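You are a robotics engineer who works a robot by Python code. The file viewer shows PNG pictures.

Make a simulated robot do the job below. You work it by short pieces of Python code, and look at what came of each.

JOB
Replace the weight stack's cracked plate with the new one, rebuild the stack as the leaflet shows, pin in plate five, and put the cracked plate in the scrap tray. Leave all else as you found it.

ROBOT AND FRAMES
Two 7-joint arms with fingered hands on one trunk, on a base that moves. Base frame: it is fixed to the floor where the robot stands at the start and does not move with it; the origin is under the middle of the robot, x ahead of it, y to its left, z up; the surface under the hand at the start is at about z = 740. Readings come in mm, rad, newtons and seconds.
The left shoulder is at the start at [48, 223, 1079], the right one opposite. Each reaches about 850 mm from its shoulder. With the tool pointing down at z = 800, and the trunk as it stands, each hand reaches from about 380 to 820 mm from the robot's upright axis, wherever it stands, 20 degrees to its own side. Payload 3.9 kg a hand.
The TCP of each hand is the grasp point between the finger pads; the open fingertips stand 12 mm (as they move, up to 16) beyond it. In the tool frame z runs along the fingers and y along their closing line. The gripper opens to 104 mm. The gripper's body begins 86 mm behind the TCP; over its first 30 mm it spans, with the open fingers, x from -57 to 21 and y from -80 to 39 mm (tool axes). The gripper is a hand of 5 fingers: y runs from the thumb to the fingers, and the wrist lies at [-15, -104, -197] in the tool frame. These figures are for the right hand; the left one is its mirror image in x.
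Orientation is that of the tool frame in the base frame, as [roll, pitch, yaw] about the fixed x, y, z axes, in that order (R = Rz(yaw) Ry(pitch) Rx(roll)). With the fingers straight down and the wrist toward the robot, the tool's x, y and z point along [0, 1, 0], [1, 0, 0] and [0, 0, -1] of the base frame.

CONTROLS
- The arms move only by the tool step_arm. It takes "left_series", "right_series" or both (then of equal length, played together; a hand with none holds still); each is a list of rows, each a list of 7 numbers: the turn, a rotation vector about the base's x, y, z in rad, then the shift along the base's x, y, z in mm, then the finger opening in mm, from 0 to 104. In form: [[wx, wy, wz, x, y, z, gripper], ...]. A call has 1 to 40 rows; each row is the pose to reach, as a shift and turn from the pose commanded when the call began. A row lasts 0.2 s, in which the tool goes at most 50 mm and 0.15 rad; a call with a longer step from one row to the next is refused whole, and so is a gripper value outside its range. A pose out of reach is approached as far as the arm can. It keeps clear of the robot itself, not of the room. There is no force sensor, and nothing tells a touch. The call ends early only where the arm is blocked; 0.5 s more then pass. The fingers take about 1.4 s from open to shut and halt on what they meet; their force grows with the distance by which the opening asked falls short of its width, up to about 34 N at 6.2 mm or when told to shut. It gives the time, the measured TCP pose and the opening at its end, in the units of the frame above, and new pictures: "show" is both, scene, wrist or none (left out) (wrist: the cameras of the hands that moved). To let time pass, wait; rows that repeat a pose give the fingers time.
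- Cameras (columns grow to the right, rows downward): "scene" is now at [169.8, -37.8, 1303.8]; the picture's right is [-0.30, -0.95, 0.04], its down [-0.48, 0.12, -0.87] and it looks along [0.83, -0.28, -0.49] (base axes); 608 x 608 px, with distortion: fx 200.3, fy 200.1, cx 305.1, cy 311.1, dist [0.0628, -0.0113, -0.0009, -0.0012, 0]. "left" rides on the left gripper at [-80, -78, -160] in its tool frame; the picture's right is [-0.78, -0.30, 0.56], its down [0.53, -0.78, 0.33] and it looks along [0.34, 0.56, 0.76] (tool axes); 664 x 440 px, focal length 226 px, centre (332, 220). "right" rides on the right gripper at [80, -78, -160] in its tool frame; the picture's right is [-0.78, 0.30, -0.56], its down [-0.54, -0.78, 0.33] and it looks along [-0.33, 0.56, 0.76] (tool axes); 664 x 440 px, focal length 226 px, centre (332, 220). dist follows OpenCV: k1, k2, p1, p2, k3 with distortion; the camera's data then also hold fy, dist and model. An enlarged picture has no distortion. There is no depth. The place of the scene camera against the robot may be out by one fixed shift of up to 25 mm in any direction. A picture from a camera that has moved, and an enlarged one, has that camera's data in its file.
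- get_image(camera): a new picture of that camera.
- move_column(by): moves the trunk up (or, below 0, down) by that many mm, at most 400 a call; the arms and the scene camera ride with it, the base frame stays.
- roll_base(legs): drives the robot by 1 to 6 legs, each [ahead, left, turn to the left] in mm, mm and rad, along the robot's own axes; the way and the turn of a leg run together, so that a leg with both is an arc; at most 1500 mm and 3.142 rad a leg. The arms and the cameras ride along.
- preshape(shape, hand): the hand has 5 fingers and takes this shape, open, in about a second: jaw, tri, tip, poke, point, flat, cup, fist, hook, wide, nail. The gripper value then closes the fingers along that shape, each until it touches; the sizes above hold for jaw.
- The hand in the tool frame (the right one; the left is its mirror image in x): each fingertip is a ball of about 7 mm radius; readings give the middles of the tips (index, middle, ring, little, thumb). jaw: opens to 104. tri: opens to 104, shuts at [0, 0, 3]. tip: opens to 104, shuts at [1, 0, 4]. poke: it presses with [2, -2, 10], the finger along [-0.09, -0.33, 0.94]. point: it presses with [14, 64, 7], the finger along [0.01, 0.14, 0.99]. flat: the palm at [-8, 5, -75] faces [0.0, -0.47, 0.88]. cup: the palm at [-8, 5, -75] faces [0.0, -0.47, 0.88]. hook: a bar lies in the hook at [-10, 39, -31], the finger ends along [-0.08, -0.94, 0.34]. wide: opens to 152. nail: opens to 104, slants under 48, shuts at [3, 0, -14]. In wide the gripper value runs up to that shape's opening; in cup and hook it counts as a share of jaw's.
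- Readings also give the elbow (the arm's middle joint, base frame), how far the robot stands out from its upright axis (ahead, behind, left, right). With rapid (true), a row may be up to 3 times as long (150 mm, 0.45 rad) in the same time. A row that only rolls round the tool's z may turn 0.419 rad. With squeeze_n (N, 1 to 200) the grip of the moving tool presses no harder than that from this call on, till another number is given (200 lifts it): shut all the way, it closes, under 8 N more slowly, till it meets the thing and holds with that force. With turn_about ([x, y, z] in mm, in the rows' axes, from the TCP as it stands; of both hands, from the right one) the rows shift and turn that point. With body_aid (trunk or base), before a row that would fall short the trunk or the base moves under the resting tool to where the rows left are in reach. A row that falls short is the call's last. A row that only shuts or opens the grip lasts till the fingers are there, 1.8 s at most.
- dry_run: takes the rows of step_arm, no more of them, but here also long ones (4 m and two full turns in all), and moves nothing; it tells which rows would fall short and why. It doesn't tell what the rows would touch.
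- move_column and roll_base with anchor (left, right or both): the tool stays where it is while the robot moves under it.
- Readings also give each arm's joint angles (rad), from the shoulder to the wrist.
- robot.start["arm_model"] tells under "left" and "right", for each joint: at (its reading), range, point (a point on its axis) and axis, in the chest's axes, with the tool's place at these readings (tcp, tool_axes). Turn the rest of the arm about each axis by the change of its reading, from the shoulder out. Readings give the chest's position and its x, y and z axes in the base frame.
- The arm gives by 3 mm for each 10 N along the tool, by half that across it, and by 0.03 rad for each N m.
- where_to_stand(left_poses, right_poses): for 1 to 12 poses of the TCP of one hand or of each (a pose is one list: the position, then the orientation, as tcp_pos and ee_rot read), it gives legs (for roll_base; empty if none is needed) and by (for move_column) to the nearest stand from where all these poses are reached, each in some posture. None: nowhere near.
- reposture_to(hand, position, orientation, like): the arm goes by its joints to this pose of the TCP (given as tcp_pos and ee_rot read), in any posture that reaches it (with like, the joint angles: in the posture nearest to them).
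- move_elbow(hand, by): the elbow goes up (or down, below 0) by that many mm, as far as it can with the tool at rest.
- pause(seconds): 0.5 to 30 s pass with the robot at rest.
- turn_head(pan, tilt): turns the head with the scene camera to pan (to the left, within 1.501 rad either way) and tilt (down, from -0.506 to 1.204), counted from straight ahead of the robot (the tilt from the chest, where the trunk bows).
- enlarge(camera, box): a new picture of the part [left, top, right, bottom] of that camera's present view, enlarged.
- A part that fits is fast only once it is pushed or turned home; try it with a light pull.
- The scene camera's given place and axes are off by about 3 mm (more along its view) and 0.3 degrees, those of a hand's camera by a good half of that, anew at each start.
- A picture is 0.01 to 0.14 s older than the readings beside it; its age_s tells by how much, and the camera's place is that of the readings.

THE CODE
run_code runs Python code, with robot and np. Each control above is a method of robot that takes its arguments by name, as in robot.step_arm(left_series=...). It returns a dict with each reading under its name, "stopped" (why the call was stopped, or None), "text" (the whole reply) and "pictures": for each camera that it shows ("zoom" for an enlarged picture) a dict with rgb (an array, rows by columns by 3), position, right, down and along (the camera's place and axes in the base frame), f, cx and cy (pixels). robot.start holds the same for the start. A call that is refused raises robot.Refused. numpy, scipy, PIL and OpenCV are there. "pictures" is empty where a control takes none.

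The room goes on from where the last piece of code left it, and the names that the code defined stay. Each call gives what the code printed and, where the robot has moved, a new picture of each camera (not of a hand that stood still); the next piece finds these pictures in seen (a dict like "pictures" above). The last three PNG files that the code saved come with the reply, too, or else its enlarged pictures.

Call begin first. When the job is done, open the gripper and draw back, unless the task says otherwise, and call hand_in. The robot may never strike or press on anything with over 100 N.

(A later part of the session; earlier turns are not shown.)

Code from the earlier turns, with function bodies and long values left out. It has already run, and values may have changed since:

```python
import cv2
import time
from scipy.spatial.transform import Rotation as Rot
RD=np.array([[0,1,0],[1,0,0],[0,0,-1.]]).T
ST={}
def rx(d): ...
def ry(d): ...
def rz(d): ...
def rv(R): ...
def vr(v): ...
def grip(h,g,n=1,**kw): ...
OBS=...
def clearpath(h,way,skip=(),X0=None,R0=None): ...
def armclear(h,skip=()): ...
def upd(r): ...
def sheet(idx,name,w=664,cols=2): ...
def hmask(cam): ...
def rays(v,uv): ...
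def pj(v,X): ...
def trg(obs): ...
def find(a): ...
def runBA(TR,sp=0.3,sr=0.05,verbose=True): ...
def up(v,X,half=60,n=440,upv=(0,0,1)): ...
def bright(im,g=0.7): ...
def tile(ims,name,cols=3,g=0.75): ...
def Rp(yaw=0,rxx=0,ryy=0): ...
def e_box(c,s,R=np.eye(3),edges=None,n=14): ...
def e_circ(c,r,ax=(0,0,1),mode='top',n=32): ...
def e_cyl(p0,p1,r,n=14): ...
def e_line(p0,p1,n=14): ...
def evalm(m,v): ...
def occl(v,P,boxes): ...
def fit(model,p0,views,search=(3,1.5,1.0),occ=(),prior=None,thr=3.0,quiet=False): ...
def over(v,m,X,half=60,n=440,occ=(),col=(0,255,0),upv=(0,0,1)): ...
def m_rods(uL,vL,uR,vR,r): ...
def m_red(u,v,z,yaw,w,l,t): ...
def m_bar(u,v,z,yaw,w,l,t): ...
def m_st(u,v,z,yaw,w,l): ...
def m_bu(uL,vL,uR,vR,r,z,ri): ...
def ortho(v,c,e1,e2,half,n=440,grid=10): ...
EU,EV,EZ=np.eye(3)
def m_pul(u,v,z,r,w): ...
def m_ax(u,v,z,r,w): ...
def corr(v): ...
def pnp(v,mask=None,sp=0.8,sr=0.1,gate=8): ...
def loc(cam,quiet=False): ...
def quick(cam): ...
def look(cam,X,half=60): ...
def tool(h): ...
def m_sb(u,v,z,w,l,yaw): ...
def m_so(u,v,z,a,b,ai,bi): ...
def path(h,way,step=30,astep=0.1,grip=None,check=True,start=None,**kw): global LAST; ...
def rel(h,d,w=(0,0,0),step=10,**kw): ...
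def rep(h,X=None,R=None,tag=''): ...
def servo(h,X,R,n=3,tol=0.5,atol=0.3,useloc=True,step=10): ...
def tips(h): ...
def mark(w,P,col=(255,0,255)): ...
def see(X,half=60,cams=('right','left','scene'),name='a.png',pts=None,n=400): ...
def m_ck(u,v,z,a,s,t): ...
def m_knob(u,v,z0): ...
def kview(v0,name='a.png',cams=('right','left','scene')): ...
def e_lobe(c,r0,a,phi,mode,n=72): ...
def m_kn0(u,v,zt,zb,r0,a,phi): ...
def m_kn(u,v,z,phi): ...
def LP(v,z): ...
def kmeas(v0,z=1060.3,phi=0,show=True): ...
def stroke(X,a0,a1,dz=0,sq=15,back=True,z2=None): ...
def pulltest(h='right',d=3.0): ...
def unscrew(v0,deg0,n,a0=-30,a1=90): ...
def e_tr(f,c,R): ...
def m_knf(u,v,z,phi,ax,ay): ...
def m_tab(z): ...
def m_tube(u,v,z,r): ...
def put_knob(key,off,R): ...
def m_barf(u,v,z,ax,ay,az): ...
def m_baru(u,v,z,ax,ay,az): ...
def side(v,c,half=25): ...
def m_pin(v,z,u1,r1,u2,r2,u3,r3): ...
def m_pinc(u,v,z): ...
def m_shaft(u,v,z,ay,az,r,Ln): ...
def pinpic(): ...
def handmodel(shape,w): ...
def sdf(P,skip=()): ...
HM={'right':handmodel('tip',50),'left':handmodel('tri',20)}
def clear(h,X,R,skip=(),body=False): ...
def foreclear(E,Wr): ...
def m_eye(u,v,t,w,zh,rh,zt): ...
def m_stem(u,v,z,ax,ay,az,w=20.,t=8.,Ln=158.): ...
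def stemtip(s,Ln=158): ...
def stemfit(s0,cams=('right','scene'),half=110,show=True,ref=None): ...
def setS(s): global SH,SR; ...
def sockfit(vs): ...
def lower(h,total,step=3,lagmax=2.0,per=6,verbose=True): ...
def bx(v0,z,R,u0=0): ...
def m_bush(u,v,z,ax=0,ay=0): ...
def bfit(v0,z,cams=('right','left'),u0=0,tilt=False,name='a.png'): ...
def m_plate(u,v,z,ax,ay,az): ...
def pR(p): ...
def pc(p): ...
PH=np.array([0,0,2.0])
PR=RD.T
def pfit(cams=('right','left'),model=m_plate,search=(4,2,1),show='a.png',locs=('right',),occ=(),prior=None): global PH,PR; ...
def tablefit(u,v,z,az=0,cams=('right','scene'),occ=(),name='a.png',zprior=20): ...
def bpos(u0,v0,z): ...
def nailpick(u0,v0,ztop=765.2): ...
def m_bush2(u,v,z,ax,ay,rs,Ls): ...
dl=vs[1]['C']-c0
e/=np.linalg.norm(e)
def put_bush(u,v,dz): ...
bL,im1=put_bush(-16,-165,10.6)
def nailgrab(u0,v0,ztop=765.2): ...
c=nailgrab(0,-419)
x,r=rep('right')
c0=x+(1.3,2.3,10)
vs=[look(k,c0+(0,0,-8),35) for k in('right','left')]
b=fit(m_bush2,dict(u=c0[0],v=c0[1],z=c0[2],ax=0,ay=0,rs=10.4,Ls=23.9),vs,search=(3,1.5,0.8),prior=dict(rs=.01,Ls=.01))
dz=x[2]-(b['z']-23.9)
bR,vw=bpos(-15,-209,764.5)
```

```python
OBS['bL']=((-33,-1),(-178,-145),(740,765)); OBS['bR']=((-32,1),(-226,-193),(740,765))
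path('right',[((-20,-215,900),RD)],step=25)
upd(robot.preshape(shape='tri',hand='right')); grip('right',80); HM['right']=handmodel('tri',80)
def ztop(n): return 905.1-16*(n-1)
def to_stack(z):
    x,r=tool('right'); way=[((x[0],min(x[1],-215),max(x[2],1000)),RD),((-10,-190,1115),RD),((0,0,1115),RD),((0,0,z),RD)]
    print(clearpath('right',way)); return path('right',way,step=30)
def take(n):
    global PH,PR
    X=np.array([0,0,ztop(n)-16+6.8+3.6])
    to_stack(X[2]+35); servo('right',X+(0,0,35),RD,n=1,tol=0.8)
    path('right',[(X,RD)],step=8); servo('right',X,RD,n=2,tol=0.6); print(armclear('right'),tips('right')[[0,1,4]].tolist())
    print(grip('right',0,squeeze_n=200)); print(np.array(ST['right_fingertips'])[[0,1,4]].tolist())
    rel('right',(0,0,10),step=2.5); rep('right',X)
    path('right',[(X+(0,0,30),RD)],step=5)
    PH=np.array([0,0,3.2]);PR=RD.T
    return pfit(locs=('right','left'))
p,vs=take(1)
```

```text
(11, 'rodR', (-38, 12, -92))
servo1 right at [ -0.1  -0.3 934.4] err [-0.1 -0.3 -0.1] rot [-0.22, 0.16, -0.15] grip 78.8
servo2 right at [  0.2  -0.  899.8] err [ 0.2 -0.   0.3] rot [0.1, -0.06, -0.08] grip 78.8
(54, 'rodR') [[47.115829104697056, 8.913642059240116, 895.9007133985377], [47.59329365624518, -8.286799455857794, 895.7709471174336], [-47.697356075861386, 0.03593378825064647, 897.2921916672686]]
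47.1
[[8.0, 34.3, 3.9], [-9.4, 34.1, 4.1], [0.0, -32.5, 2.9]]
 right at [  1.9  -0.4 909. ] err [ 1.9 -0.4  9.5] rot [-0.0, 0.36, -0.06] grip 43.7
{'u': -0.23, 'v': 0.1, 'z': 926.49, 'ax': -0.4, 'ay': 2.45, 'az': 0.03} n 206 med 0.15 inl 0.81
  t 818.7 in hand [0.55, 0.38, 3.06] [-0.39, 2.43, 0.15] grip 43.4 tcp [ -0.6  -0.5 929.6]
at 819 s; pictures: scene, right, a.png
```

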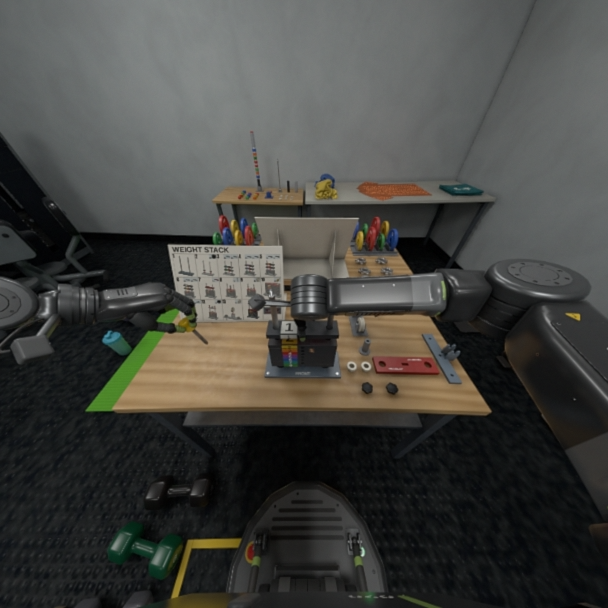

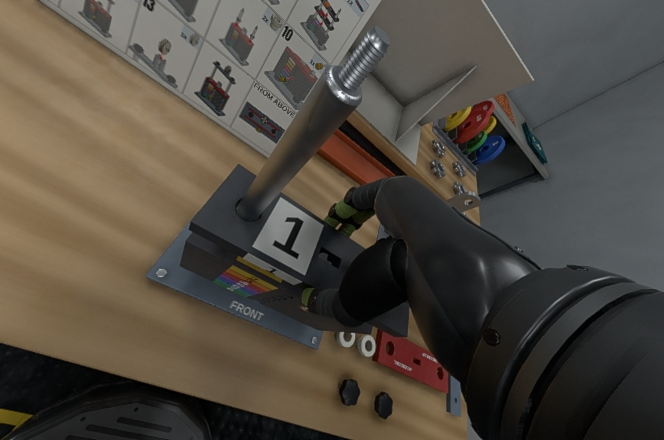

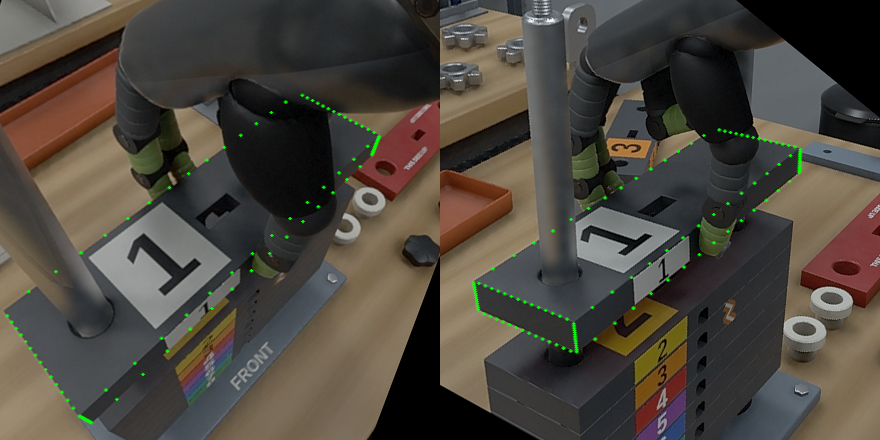

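```python
def hand_for(c,Rp=np.eye(3)):
    r=Rp@PR.T; return np.array(c,float)-r@PH,r
def m_plateh(u,v,z,ax,ay,az,rh=10.0):
    R=rz(az)@ry(ay)@rx(ax); c=np.array([u,v,z])
    return m_plate(u,v,z,ax,ay,az)+[e_circ(c+R@[0,s*75,8.05],rh,R[:,2],'hole',24) for s in(1,-1)]
def lift_off():
    for z in (985,1040,1098):
        path('right',[hand_for((0,0,z))],step=11); rep('right')
    return pfit(cams=('right','left','scene'),locs=('right','left'))
def set_down(u,v,zc,az=0):
    Rp=rz(az)
    path('right',[hand_for((u,v,1098),Rp),hand_for((u,v,zc+40),Rp),hand_for((u,v,zc+10),Rp)],step=25)
    p,vs=pfit(cams=('right','scene'),locs=(),show=None,prior=dict(z=0.5))
    path('right',[hand_for((u,v,zc+2),Rp)],step=3); rep('right')
    rel('right',(0,0,-4),step=1.3); rep('right')
    grip('right',80); rep('right'); rel('right',(0,0,60),step=12)
    return tablefit(u,v,zc,az,name='b.png',zprior=0.1)
p,vs=lift_off()
print(fit(lambda rh:m_plateh(**p,rh=rh)[1:],dict(rh=10),vs[:1]+vs[2:],search=(2,1)))
p1,vs=set_down(-1,-344,764.6,0.5)
```

```text
right at [ -0.6  -0.1 989.8]  rot [0.24, -2.47, -0.02] grip 43.5
 right at [  -1.3   -0.5 1040.9]  rot [0.43, -2.54, -0.03] grip 43.5
 right at [   0.3   -0.7 1102.7]  rot [0.38, -2.59, -0.03] grip 43.1
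{'u': -0.02, 'v': -0.16, 'z': 1099.09, 'ax': 0.06, 'ay': 3.36, 'az': 0.1} n 289 med 0.17 inl 0.80
  t 823.8 in hand [0.86, 0.16, 3.16] [-0.3, 5.91, 0.13] grip 43.1 tcp [  -0.3   -1.  1102.2]
{'rh': 9.2} n 70 med 0.28 inl 0.70
{'rh': 9.200232417277835}
{'u': -2.66, 'v': -343.72, 'z': 775.26, 'ax': 2.24, 'ay': 2.84, 'az': 0.2} n 188 med 0.20 inl 0.72
  t 830.7 in hand [0.99, -0.6, 2.04] [1.56, 8.53, -0.16] grip 42.0 tcp [  -2.3 -344.7  777.3]
 right at [  -1.6 -344.2  769.4]  rot [-1.72, -8.53, 0.71] grip 41.9
 right at [  -1.  -344.   768.6]  rot [-1.77, -8.29, 0.84] grip 42.1
 right at [   0.2 -344.9  765.2]  rot [-1.74, -8.63, 0.79] grip 80.9
{'u': -1.48, 'v': -343.97, 'z': 763.42, 'ax': -0.0, 'ay': 0.0, 'az': 2.73} n 193 med 0.17 inl 0.87
at 836 s; pictures: scene, right, a.png, b.png
```

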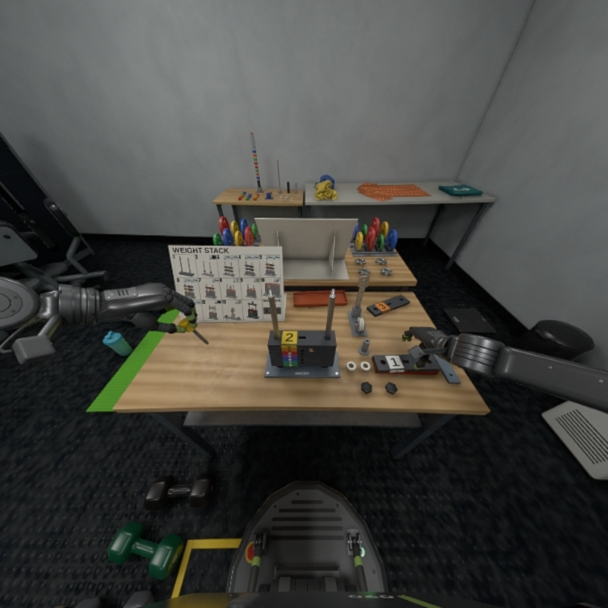

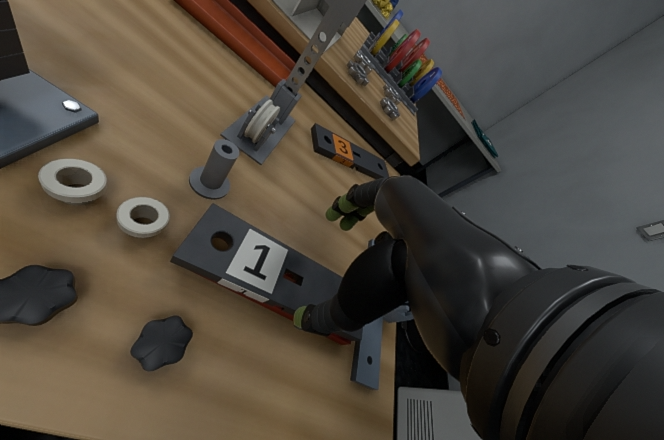

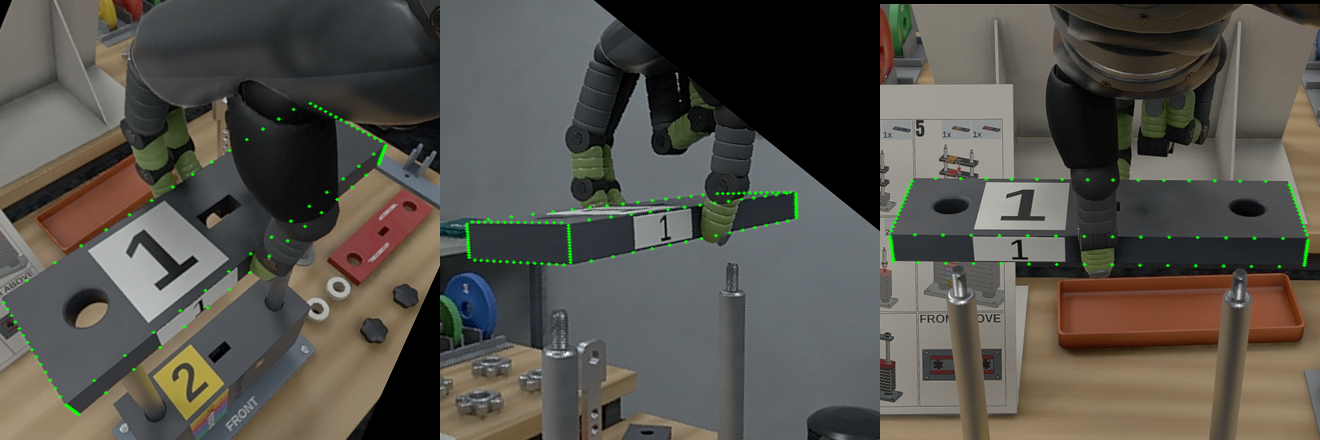

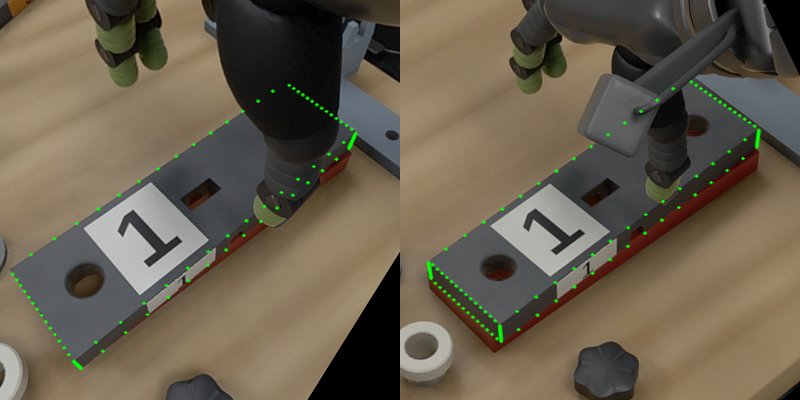

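```python
OBS['pile']=((-34,32),(-446,-242),(740,773)); OBS['stack']=((-29,29),(-100,100),(740,889))
def take(n,tilt=-2.0,h=6.3):
    global PH,PR
    X=np.array([0,0,ztop(n)-16+h+3.3]); R=ry(tilt)@RD
    to_stack(X[2]+35); servo('right',X+(0,0,35),R,n=1,tol=0.8)
    path('right',[(X,R)],step=8); servo('right',X,R,n=2,tol=0.6); print(armclear('right'),tips('right')[[0,1,4]].round(1).tolist())
    print(grip('right',0,squeeze_n=200)); print(np.array(ST['right_fingertips'])[[0,1,4]].tolist())
    x,r=tool('right'); PH=r.T@(np.array([0,0,ztop(n)-8])-x);PR=r.T; print(PH)
    rel('right',(0,0,10),step=2.5); rep('right',X)
    path('right',[(X+(0,0,30),R)],step=5)
    return pfit(locs=('right','left'))
p,vs=take(2)
upd(robot.pause(seconds=4)); p,vs=pfit(locs=('right','left'))
upd(robot.pause(seconds=4)); p,vs=pfit(locs=('right','left'))
v=look('left',(-29,0,pc(p)[2]),25); tile([up(v,(-29,0,pc(p)[2]),25,400),up(look('right',(-29,0,pc(p)[2]),25),(-29,0,pc(p)[2]),25,400)],'b.png',2)
```

```text
(11, 'rodR', (-38, 12, -92))
servo1 right at [ -0.3  -0.6 917.8] err [-0.3 -0.6  0.1] rot [0.1, 0.06, -0.05] grip 80.9
servo0 right at [  0.1   0.1 882.4] err [ 0.1  0.1 -0.3] rot [0.09, 0.08, -0.08] grip 80.9
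(54, 'rodR') [[47.1, 9.4, 880.5], [47.2, -8.7, 880.1], [-47.8, -0.2, 877.7]]
51.2
[[9.0, 33.8, 4.3], [-8.8, 34.4, 3.9], [0.0, -32.2, 3.4]]
[-0.3 -0.3 -0. ]
 right at [  0.3   0.1 887.8] err [0.3 0.1 5.1] rot [-0.22, -1.96, 0.04] grip 44.3
{'u': 0.46, 'v': 0.37, 'z': 916.74, 'ax': 0.13, 'ay': 3.2, 'az': -0.03} n 199 med 0.17 inl 0.75
  t 849.0 in hand [0.54, -0.11, 1.29] [0.35, 5.33, -0.02] grip 44.2 tcp [  0.5  -0.2 918. ]
{'u': 0.52, 'v': 0.47, 'z': 916.46, 'ax': 0.2, 'ay': 3.42, 'az': 0.03} n 198 med 0.15 inl 0.85
  t 853.0 in hand [0.5, -0.15, 1.61] [0.41, 5.49, 0.05] grip 44.0 tcp [  0.6  -0.  918.1]
{'u': 0.55, 'v': 0.4, 'z': 916.26, 'ax': 0.07, 'ay': 3.52, 'az': 0.06} n 195 med 0.16 inl 0.85
  t 857.0 in hand [0.71, -0.22, 1.61] [0.28, 5.58, 0.25] grip 44.1 tcp [  0.7  -0.3 917.9]
at 857 s; pictures: scene, right, a.png, b.png
```

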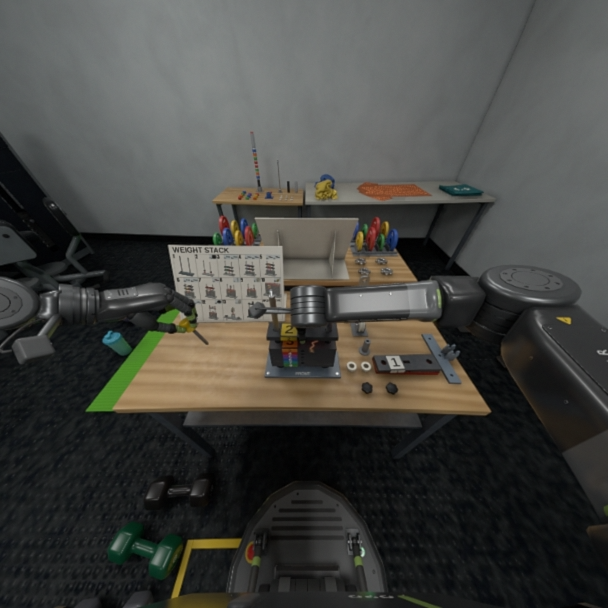

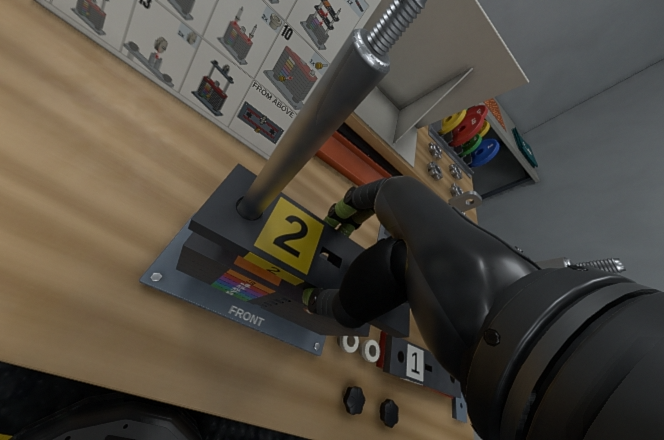

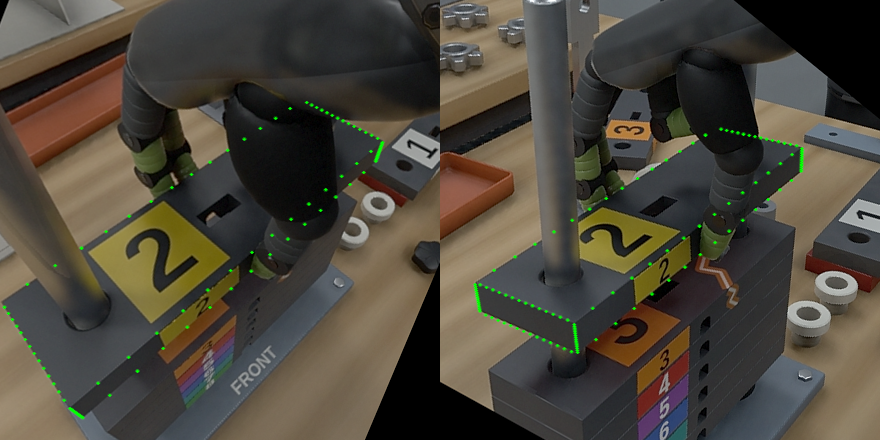

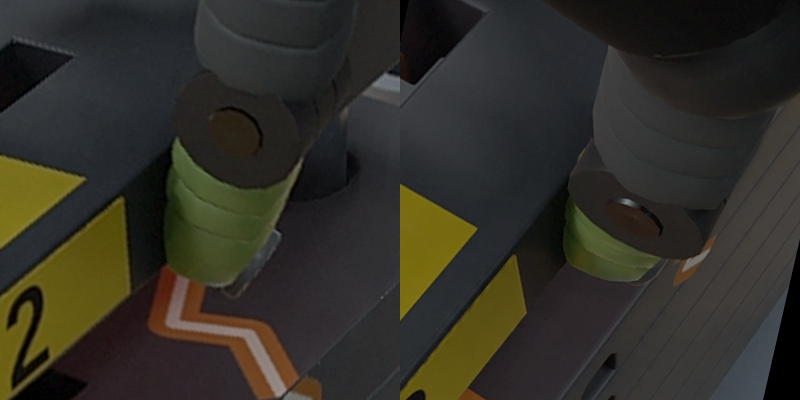

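```python
p,vs=lift_off()
upd(robot.pause(seconds=3)); p,vs=pfit(cams=('right','left','scene'),locs=('right','left'))
def set_down(u,v,zc,az=0):
    Rp=rz(az)
    path('right',[hand_for((u,v,1098),Rp),hand_for((u,v,zc+40),Rp),hand_for((u,v,zc+10),Rp)],step=25)
    p,vs=pfit(cams=('right','left','scene'),locs=('left',),show='a.png')
    path('right',[hand_for((u,v,zc+2),Rp)],step=3); rep('right')
    rel('right',(0,0,-3),step=1.3); rep('right')
    grip('right',80); rep('right'); rel('right',(0,0,60),step=12)
    return tablefit(u,v,zc,az,name='b.png',zprior=0.1)
p2,vs=set_down(-1,-344,780.4,1.0)
```

```text
right at [  0.   -0.1 986.3]  rot [-0.08, -5.63, -0.0] grip 44.4
 right at [  -0.7   -1.3 1036.9]  rot [-0.19, -5.75, 0.22] grip 44.0
 right at [  -1.3   -1.  1105.7]  rot [-0.23, -5.5, -0.56] grip 2.0
{'u': -1.99, 'v': -3.54, 'z': 1102.35, 'ax': 1.3, 'ay': 1.49, 'az': 0.64} n 112 med 0.28 inl 0.65
  t 862.7 in hand [-1.96, -0.5, 2.21] [1.55, 7.0, 1.15] grip 2.0 tcp [  -1.7   -1.6 1104.6]
{'u': -1.18, 'v': -3.39, 'z': 1102.75, 'ax': 1.36, 'ay': -0.21, 'az': 0.61} n 103 med 0.36 inl 0.62
  t 865.7 in hand [-2.36, -0.08, 2.67] [1.64, 5.22, 1.09] grip 0.0 tcp [  -1.3   -1.  1105.4]
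{'u': 3.91, 'v': -345.07, 'z': 787.38, 'ax': 0.6, 'ay': -1.95, 'az': 1.4} n 82 med 0.29 inl 0.79
  t 876.8 in hand [-3.65, 1.61, 5.59] [2.11, 3.3, 1.61] grip 0.0 tcp [   1.8 -341.3  792.7]
 right at [  -4.9 -339.3  787. ]  rot [-2.21, -3.18, -0.63] grip 0.0
 right at [  -5.  -339.4  784.2]  rot [-2.16, -3.15, -0.56] grip 0.0
 right at [  -4.3 -339.1  784.3]  rot [-2.19, -3.21, -0.58] grip 79.4
{'u': 0.03, 'v': -343.62, 'z': 780.39, 'ax': -0.0, 'ay': 0.0, 'az': 1.38} n 70 med 0.43 inl 0.56
at 884 s; pictures: scene, right, a.png, b.png
```

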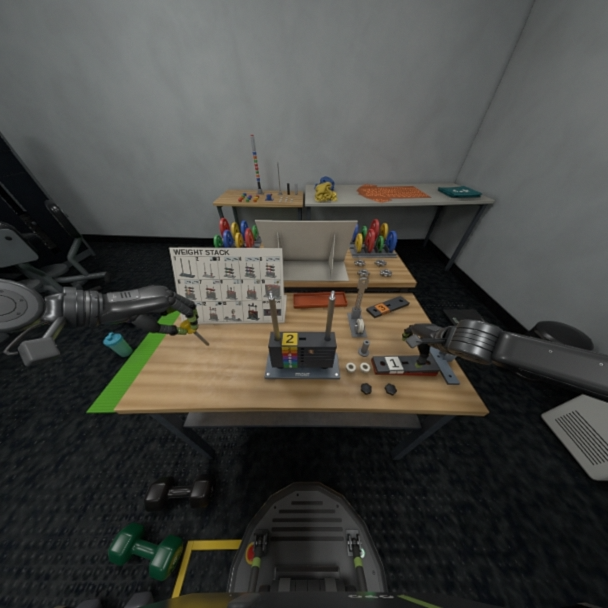

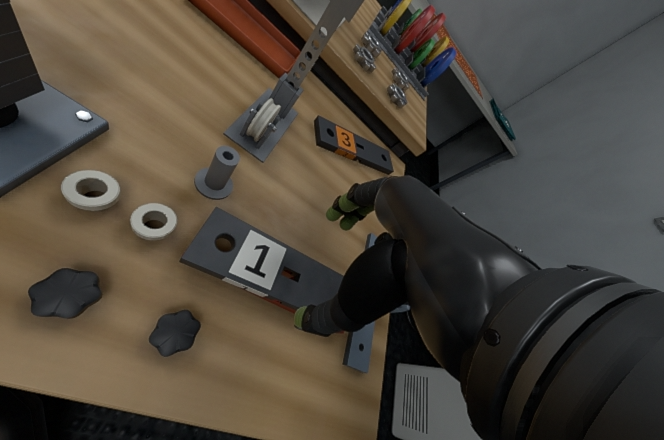

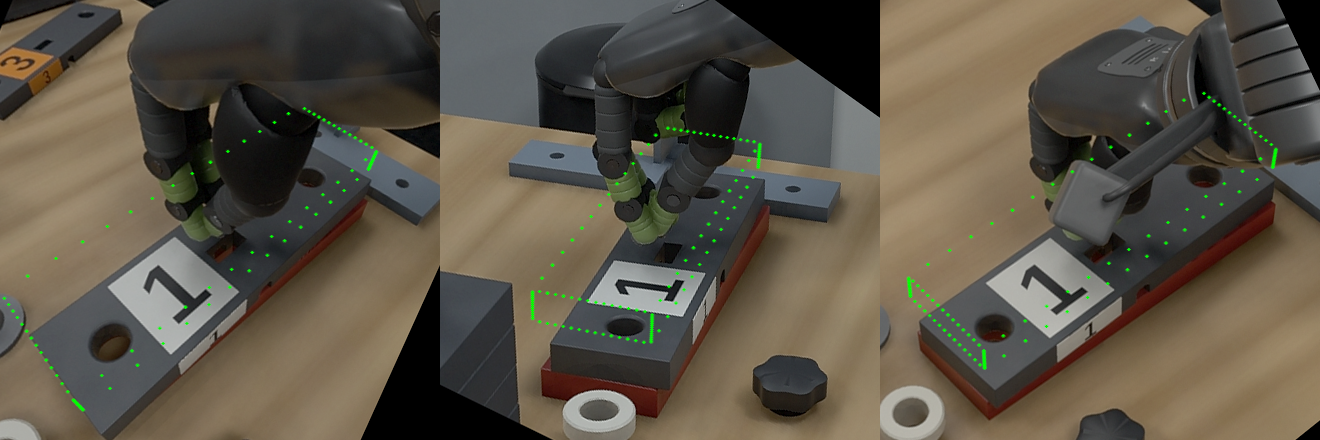

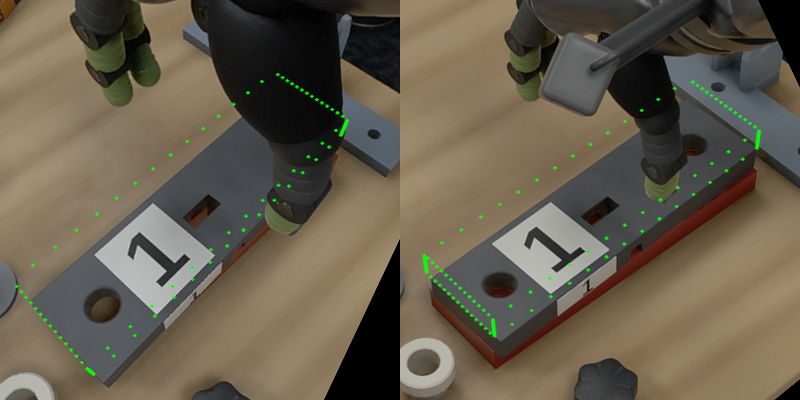

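```python
rel('right',(0,0,60),step=20)
loc('left',True)
vs=[look(c,(0,0,860),120) for c in('left','scene')]
p=fit(m_plate,dict(u=0,v=0,z=881.1,ax=0,ay=0,az=0),vs,search=(3,1.5,1))
tile([up(v,(0,0,860),120,500) for v in vs]+[up(look('right',(0,-344,770),120),(0,-344,770),120,500)],'a.png',3)
print(ST['left_grip_width'],[o for o in [tool('left')[0]]])
```

```text
{'u': 0.33, 'v': -0.67, 'z': 880.87, 'ax': -0.02, 'ay': -0.13, 'az': 0.43} n 216 med 0.14 inl 0.90
12.2 [array([ -73.5,  254.6, 1021.4])]
at 885 s; pictures: scene, right, a.png
```

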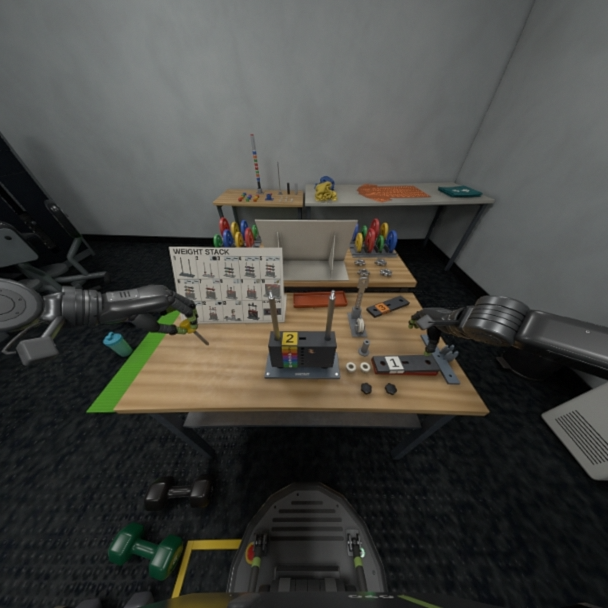

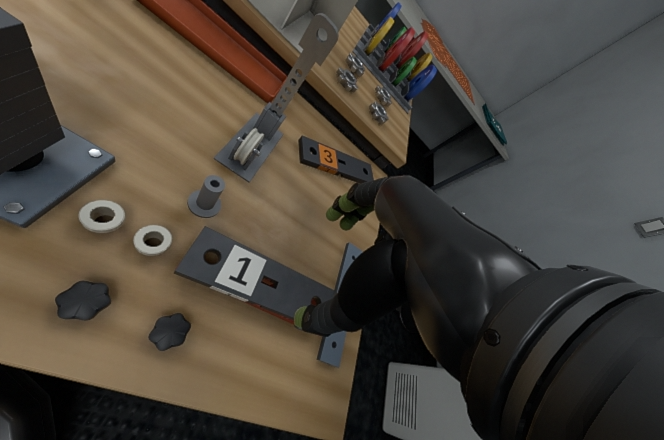

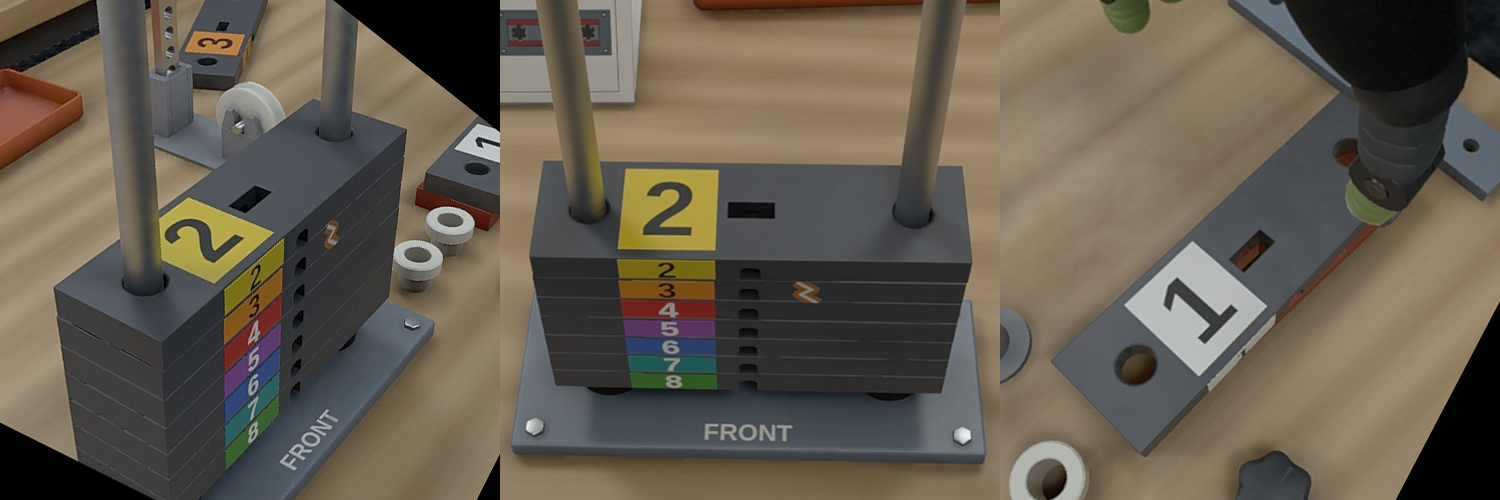

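```python
def rodfix(v,zlo,zhi,skipz):
    "shift the camera so that the rods fall where they are known to be"
    segs=[(a,b) for a,b in ((zlo,skipz-30),(skipz+14,zhi)) if b-a>12]
    def m(du,dv): return [e_cyl((du,s*75+dv,a),(du,s*75+dv,b),7.87,12) for s in(1,-1) for a,b in segs]
    try: d=fit(m,dict(du=0,dv=0),[v],search=(1.5,0.8),prior=dict(du=.4,dv=.4),quiet=True)
    except Exception: return v
    v['C']=v['C']-np.array([d['du'],d['dv'],0]); return v
def handmask(v,h='right'):
    "mask out the right hand in any view"
    X,R=tool(h); H=HM[h]; P=X+H[:,:3]@R.T; dep=((P-v['C'])@v['R'])[:,2]; m=np.full(v['rgb'].shape[:2],255,np.uint8)
    for p,r,d,hh in zip(pj(v,P),H[:,3],dep,H):
        if d>40 and not(hh[1]>0 and hh[2]>-20): cv2.circle(m,(int(p[0]),int(p[1])),int(v['f']*r/d*1.1),0,-1)
    v['mask']=m; return v
def pstate(cams=('right','left'),show=None,rods=True,model=m_plateh,search=(3,1.5,0.8),rh=9.2,locs=('right','left')):
    global PH,PR,PV_
    for c in locs: loc(c,True)
    x,r=tool('right'); c=x+r@PH; a=Rot.from_matrix(r@PR).as_euler('xyz',degrees=True)
    vs=[look(k,c,115) for k in cams]
    for v in vs:
        if v['cam']!='right': handmask(v)
        if rods: rodfix(v,max(c[2]-110,OBS['stack'][2][1]+3),min(1045,c[2]+110),c[2])
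    occ=[((-6,6),(69,81),(800,1050)),((-6,6),(-81,-69),(800,1050))] if rods else []
    p=fit(lambda **k:model(**k,rh=rh),dict(u=c[0],v=c[1],z=c[2],ax=a[0],ay=a[1],az=a[2]),vs,search=search,occ=occ,quiet=True)
    PH=r.T@(pc(p)-x); PR=r.T@pR(p); PV_=vs
    print('t%.0f plate'%ST['clock'],pc(p),'rot',np.array([p['ax'],p['ay'],p['az']]),'| hand',PH,np.degrees(rv(RD@PR)),'g',ST['right_grip_width'])
    if show: tile([over(v,model(**p,rh=rh),c,112,440,occ) for v in vs],show,len(vs))
    return p
def creep(zend,dz=12,p=None,gain=0.8,rh=9.2,maxn=30,gmin=38):
    "move the held plate along the rods, recentring at each step"
    p=p or pstate(rh=rh)
    for i in range(maxn):
        if abs(zend-p['z'])<1.5: return p,True
        d=float(np.clip(zend-p['z'],-dz,dz)); e=np.array([p['ax'],p['ay'],p['az']])
        if abs(p['ax'])>2.5 or abs(p['ay'])>3.0: d=0
        w=-np.clip(e*np.array([1,1,gain]),-3,3); z0=p['z']; ph=PH.copy()
        x,r=tool('right'); arm=pc(p)-x
        rel('right',np.array([-gain*p['u'],-gain*p['v'],d])+arm-vr(np.radians(w))@arm,w=w,step=4)
        if ST['right_grip_width']<gmin: print('GRIP LOST?'); return p,False
        p=pstate(rh=rh); lag=(z0+d-p['z'])*np.sign(d or 1)
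        if lag>3 or abs(PH[2]-ph[2])>1.5: print('LAG',lag,'slip',PH[2]-ph[2]); return p,False
    return p,False
def take(n,c=(0,0),az=0,tilt=-2.0,h=5.3):
    global PH,PR
    X=np.array([c[0],c[1],ztop(n)-16+h+3.3]); R=rz(az)@ry(tilt)@RD
    path('right',[(X+(0,0,35),R)],step=10); servo('right',X+(0,0,35),R,n=1,tol=0.8)
    path('right',[(X,R)],step=8); servo('right',X,R,n=2,tol=0.6); print(armclear('right'),tips('right')[[0,1,4]].round(1).tolist())
    print(grip('right',0,squeeze_n=200)); loc('right',True)
    x,r=tool('right'); PH=r.T@(np.array([c[0],c[1],ztop(n)-8])-x);PR=r.T@rz(az)
    rel('right',(0,0,8),w=(0,-1.5,0),step=2)
    return pstate(show='a.png')
to_stack(925)
p=take(2,(0.3,-0.6),0.4)
p,ok=creep(935,p=p)
p=pstate(show='a.png',locs=())
```

```text
(11, 'rodR', (-38, 12, -92))
servo1 right at [  0.9  -0.4 916.9] err [0.6 0.2 0.2] rot [0.19, -0.0, -0.09] grip 79.3
servo2 right at [  0.4  -0.8 882.2] err [ 0.1 -0.2  0.5] rot [-0.09, -0.01, -0.1] grip 79.3
(55, 'rodR') [[47.8, 7.8, 879.4], [47.8, -9.0, 880.4], [-47.5, -1.6, 877.2]]
45.2
t898 plate [  0.6   0.7 884.1] rot [-0.   0.7  0.1] | hand [ 0.2 -0.5  1.3] [ 0.  4. -0.] g 44.4
t900 plate [  0.2  -0.9 899.6] rot [ 0.  -0.   0.3] | hand [ 0.2 -0.3  1.3] [0.1 4.2 0.2] g 44.3
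t901 plate [ -0.3   0.  912. ] rot [-0.2  0.3  0.1] | hand [ 0.2 -0.2  1.2] [-0.1  4.4  0. ] g 44.3
t902 plate [  0.6   0.5 924. ] rot [0.9 0.2 0.3] | hand [ 0.4 -0.3  1.2] [0.6 4.8 0.2] g 44.3
t903 plate [ -0.1   0.2 935.5] rot [-0.2  0.4 -0.2] | hand [ 0.3 -0.4  1.2] [0.6 5.1 0.2] g 44.2
t903 plate [ -0.1   0.3 935.5] rot [-0.2  0.4 -0.2] | hand [ 0.3 -0.4  1.2] [0.6 5.1 0.2] g 44.2
at 903 s; pictures: scene, right, a.png
```

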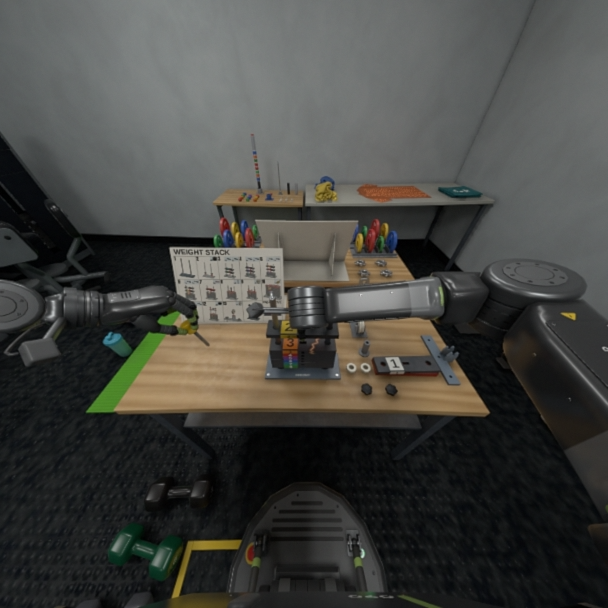

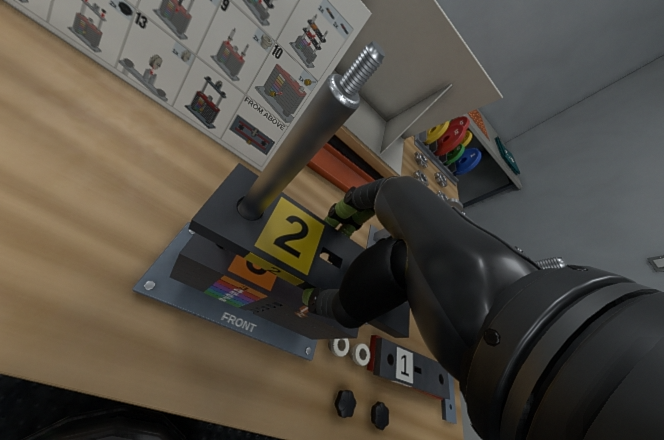

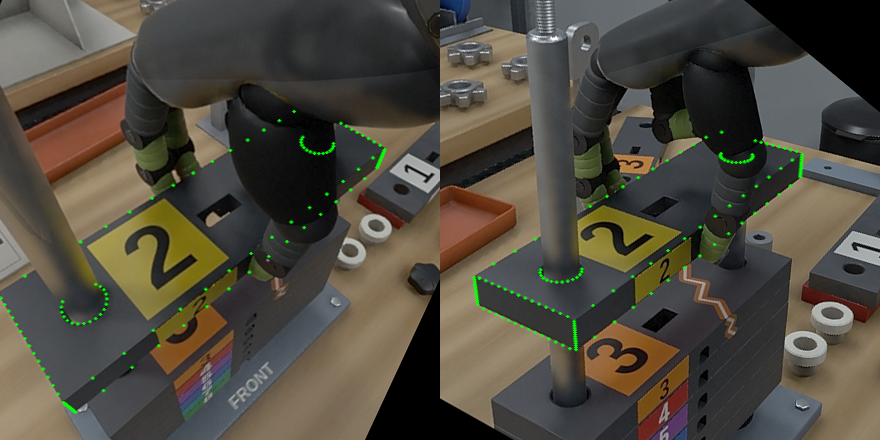

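```python
p,ok=creep(1090,p=p,gain=0.7); print(ok)
p=pstate(show='a.png',locs=())
```

```text
t905 plate [ -0.4  -0.7 947.4] rot [0.1 0.7 0. ] | hand [ 0.3 -0.4  1.3] [1.  5.5 0.4] g 44.2
t906 plate [  0.4   0.5 958.8] rot [0.3 0.3 0.4] | hand [0.8 0.2 1.3] [0.7 5.9 0.7] g 44.2
t907 plate [ -0.5  -0.2 969.3] rot [ 1.4 -0.9  0.1] | hand [ 0.8 -0.4 -0.6] [2.4 5.  0.2] g 43.6
LAG 1.4777924188706493 slip -1.8836154057336019
False
t907 plate [ -0.5   0.1 967.3] rot [3.7 1.3 0.2] | hand [ 1.  -0.7  1.4] [4.8 7.1 0.2] g 43.6
at 907 s; pictures: scene, right, a.png
```

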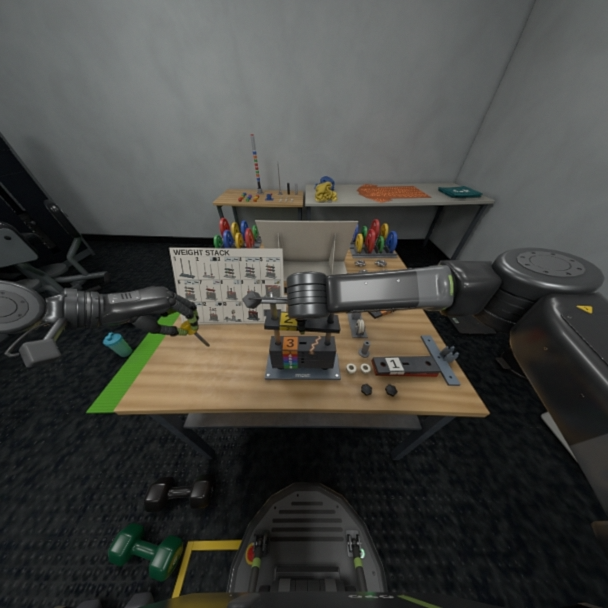

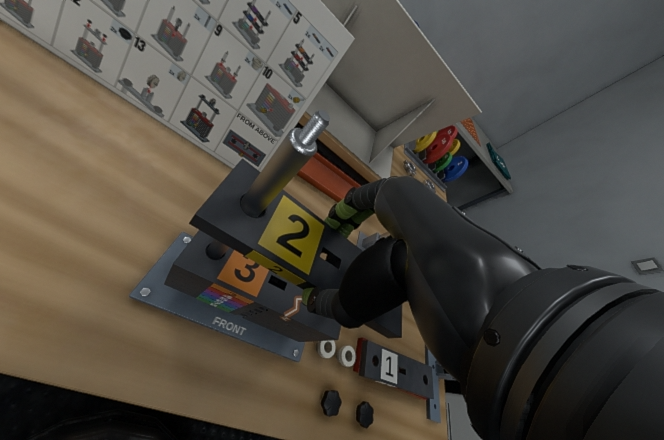

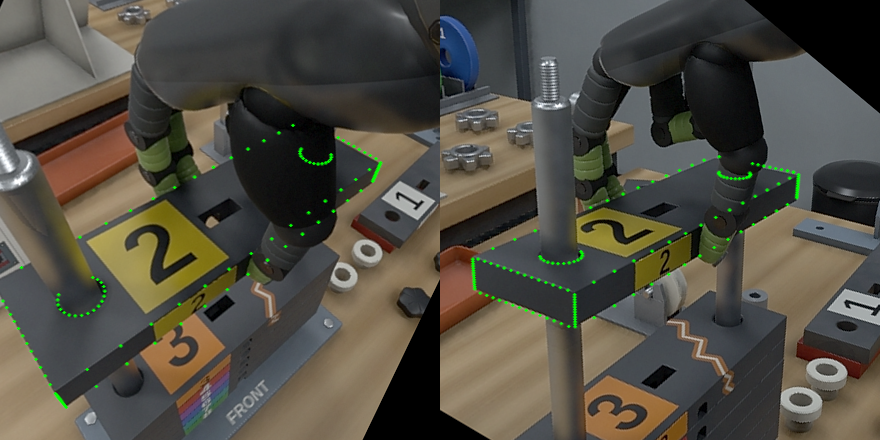

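```python
def pstate(cams=('right','left'),show=None,rods=True,model=m_plateh,search=(5,3,3,1.5,0.8),rh=9.2,locs=('right','left')):
    global PH,PR,PV_
    for c in locs: loc(c,True)
    x,r=tool('right'); c=x+r@PH; a=Rot.from_matrix(r@PR).as_euler('xyz',degrees=True)
    vs=[look(k,c,115) for k in cams]
    for v in vs:
        if v['cam']!='right': handmask(v)
        if rods: rodfix(v,max(c[2]-110,OBS['stack'][2][1]+3),min(1045,c[2]+110),c[2])
    occ=[((-6,6),(69,81),(800,1050)),((-6,6),(-81,-69),(800,1050))] if rods else []
    p=dict(u=c[0],v=c[1],z=c[2],ax=a[0],ay=a[1],az=a[2])
    for it in range(3):
        q=fit(lambda **k:model(**k,rh=rh),p,vs,search=search if it==0 else (3,1.5,0.8),occ=occ,quiet=True)
        ch=max(abs(q[k]-p[k]) for k in q); p=q
        if ch<0.5: break
    PH=r.T@(pc(p)-x); PR=r.T@pR(p); PV_=vs
    print('t%.0f plate'%ST['clock'],pc(p),'rot',np.array([p['ax'],p['ay'],p['az']]),'| hand',PH,np.degrees(rv(RD@PR)),'g',ST['right_grip_width'])
    if show: tile([over(v,model(**p,rh=rh),c,112,440,occ) for v in vs],show,len(vs))
    return p
def creep(zend,dz=10,p=None,gain=0.7,rh=9.2,maxn=30,gmin=38):
    "move the held plate along the rods, recentring at each step"
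    p=p or pstate(rh=rh)
    for i in range(maxn):
        if abs(zend-p['z'])<1.5: return p,True
        sg=np.sign(zend-p['z']); d=float(np.clip(zend-p['z'],-dz,dz)); e=np.array([p['ax'],p['ay'],p['az']])
        w=-np.clip(e*np.array([1,1,gain]),-4,4)
        if abs(p['ax'])>1.5: d=-sg*75*abs(np.radians(w[0]))
        elif abs(p['ay'])>2.5: d=0
        z0=p['z']; ph=PH.copy(); x,r=tool('right'); arm=pc(p)-x
        rel('right',np.array([-gain*p['u'],-gain*p['v'],d])+arm-vr(np.radians(w))@arm,w=w,step=5)
        if ST['right_grip_width']<gmin: print('GRIP LOST?'); return p,False
        p=pstate(rh=rh); lag=(z0+d-p['z'])*sg
        if lag>4 or abs(PH[2]-ph[2])>1.5 or clear('right',*tool('right'),skip=('stack',))[0]<3 : print('LAG',lag,'slip',PH[2]-ph[2],clear('right',*tool('right'),skip=('stack',))); return p,False
    return p,False
p,ok=creep(1090,p=p); print(ok)
p=pstate(show='a.png',locs=())
```

```text
t908 plate [  0.1   0.  966.7] rot [4.  0.8 0.3] | hand [ 0.4 -0.2  1.4] [8.7 8.1 0.3] g 43.3
t909 plate [  0.2  -0.1 962.8] rot [-0.7 -4.   0.5] | hand [ 0.2 -0.6  1.9] [7.7 4.7 0.5] g 43.8
t909 plate [ -1.6   0.2 961.3] rot [0.3 3.8 1.1] | hand [ 0.7 -2.7  2.5] [8.1 9.1 1.6] g 44.0
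t910 plate [ -1.2  -0.2 961.3] rot [-2.   0.5  1.2] | hand [ 0.3 -2.8  1.8] [6.5 8.4 2.6] g 44.0
t911 plate [ -1.4   0.1 961.1] rot [0.3 0.6 1.2] | hand [-0.1 -3.   1.1] [6.7 9.3 3.2] g 43.9
t912 plate [ -0.9  -0.4 960.9] rot [-0.   0.1  1.2] | hand [-0.4 -2.9  2.5] [6.8 9.2 4. ] g 43.5
LAG 10.2033226749503 slip 1.4860388148370844 (18, 'rodR', (-48, 22, -53))
False
t912 plate [ -0.8  -0.5 961.1] rot [ 0.2 -0.2  1.2] | hand [-0.5 -2.8  2.4] [7.  8.8 3.9] g 43.5
at 912 s; pictures: scene, right, a.png
```

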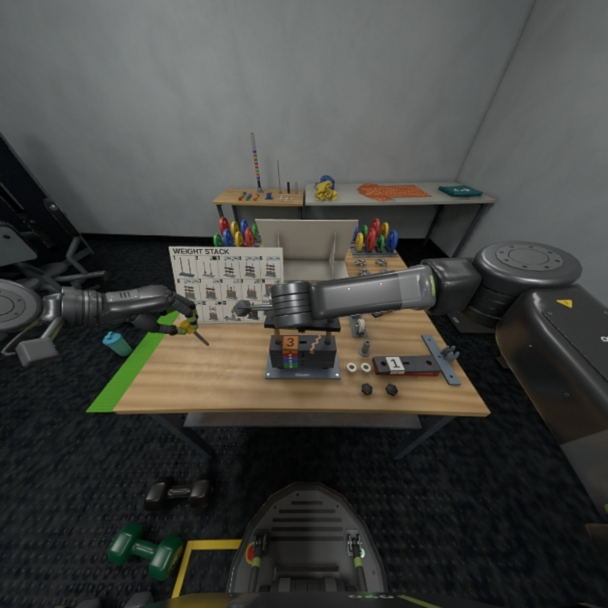

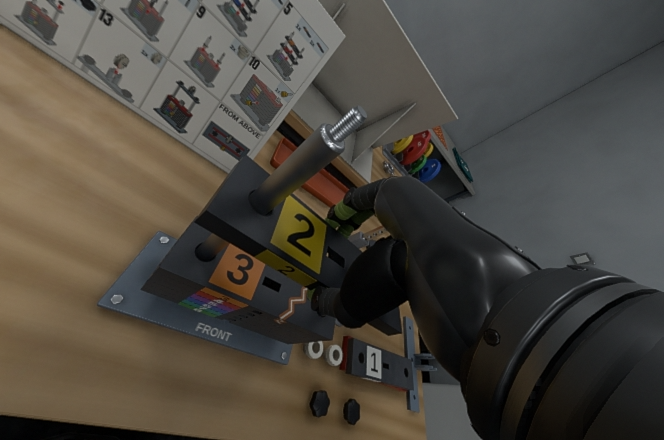

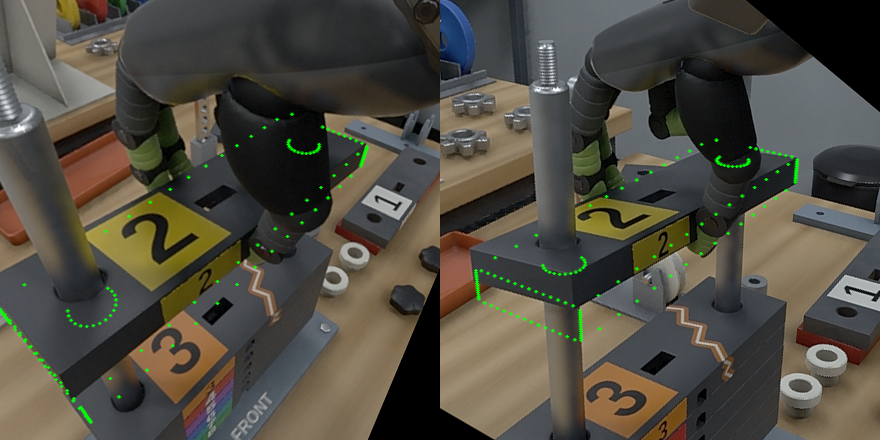

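```python
def edgescore(m,vs,occ=()):
    s=0
    for v in vs:
        if 'sm' not in v: v['sm']=cv2.GaussianBlur((255*(v['rgb']/255.)**0.7).astype(np.float32),(0,0),0.8)
        P,T,V=evalm(m,v); uv=pj(v,P); t=pj(v,P+T*0.1)-uv; t/=np.linalg.norm(t,axis=1,keepdims=True)+1e-12; nr=np.c_[-t[:,1],t[:,0]]
        H,Wd=v['rgb'].shape[:2]; V=V&(uv[:,0]>4)&(uv[:,0]<Wd-4)&(uv[:,1]>4)&(uv[:,1]<H-4)&~occl(v,P,occ)
        if not V.any(): continue
        f=lambda Q:cv2.remap(v['sm'],Q[:,:1].astype(np.float32),Q[:,1:].astype(np.float32),cv2.INTER_LINEAR)[:,0]
        s+=np.minimum(np.linalg.norm(f(uv[V]+1.2*nr[V])-f(uv[V]-1.2*nr[V]),axis=1),25).sum()
    return s
def pglobal(vs,c,axs,zs,ays=(0,),az=0,rh=9.2,occ=(),keep=4,model=m_plateh):
    cand=[]
    for ax in axs:
        for z in zs:
            for ay in ays:
                p=dict(u=c[0],v=c[1],z=z,ax=ax,ay=ay,az=az); cand.append((edgescore(model(**p,rh=rh),vs,occ),p))
    cand.sort(key=lambda t:-t[0]); out=[]
    for s,p in cand[:keep]:
        q=fit(lambda **k:model(**k,rh=rh),p,vs,search=(2.5,1.5,0.8),occ=occ,quiet=True); out.append((edgescore(model(**q,rh=rh),vs,occ),q))
    out.sort(key=lambda t:-t[0]); return out
ROCC=[((-6,6),(69,81),(800,1050)),((-6,6),(-81,-69),(800,1050))]
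x,r=rep('right'); print(np.array(ST['right_fingertips'])[[0,1,4]].tolist(),tips('right')[[0,1,4]])
vs=PV_+[look('scene',(0,0,965),115)]
t=time.time(); o=pglobal(vs,(0,0),np.arange(0,12.1,0.7),np.arange(958,982,1.0),(-4,0,4),occ=ROCC); print(time.time()-t)
for s,q in o: print(round(s),{k:round(a,1) for k,a in q.items()})
p=o[0][1]; print(r.T@(pc(p)-x),np.degrees(rv(RD@r.T@pR(p))))
tile([over(v,m_plateh(**p,rh=9.2),pc(p),112,440,ROCC) for v in vs],'a.png')
```

```text
right at [  1.6   0.2 963.8]  rot [-6.74, -9.12, -2.75] grip 43.5
[[9.5, 31.1, 4.6], [-8.7, 32.7, 4.2], [-1.2, -27.2, 2.1]] [[ 33.5   7.9 963.2]
 [ 34.  -10.2 965.9]
 [-25.   -0.2 957.5]]
4.73593807220459
7635 {'u': 0.6, 'v': 0.1, 'z': 966.2, 'ax': 4.1, 'ay': 5.2, 'az': 0.8}
7613 {'u': 0.6, 'v': 0.0, 'z': 966.3, 'ax': 4.1, 'ay': 5.2, 'az': 0.8}
7569 {'u': 0.6, 'v': 0.0, 'z': 966.3, 'ax': 4.1, 'ay': 5.0, 'az': 0.7}
7568 {'u': 0.6, 'v': 0.0, 'z': 966.3, 'ax': 4.1, 'ay': 5.0, 'az': 0.7}
[-0.5 -0.5 -2.5] [10.7 14.4  3.3]
at 912 s; pictures: a.png
```

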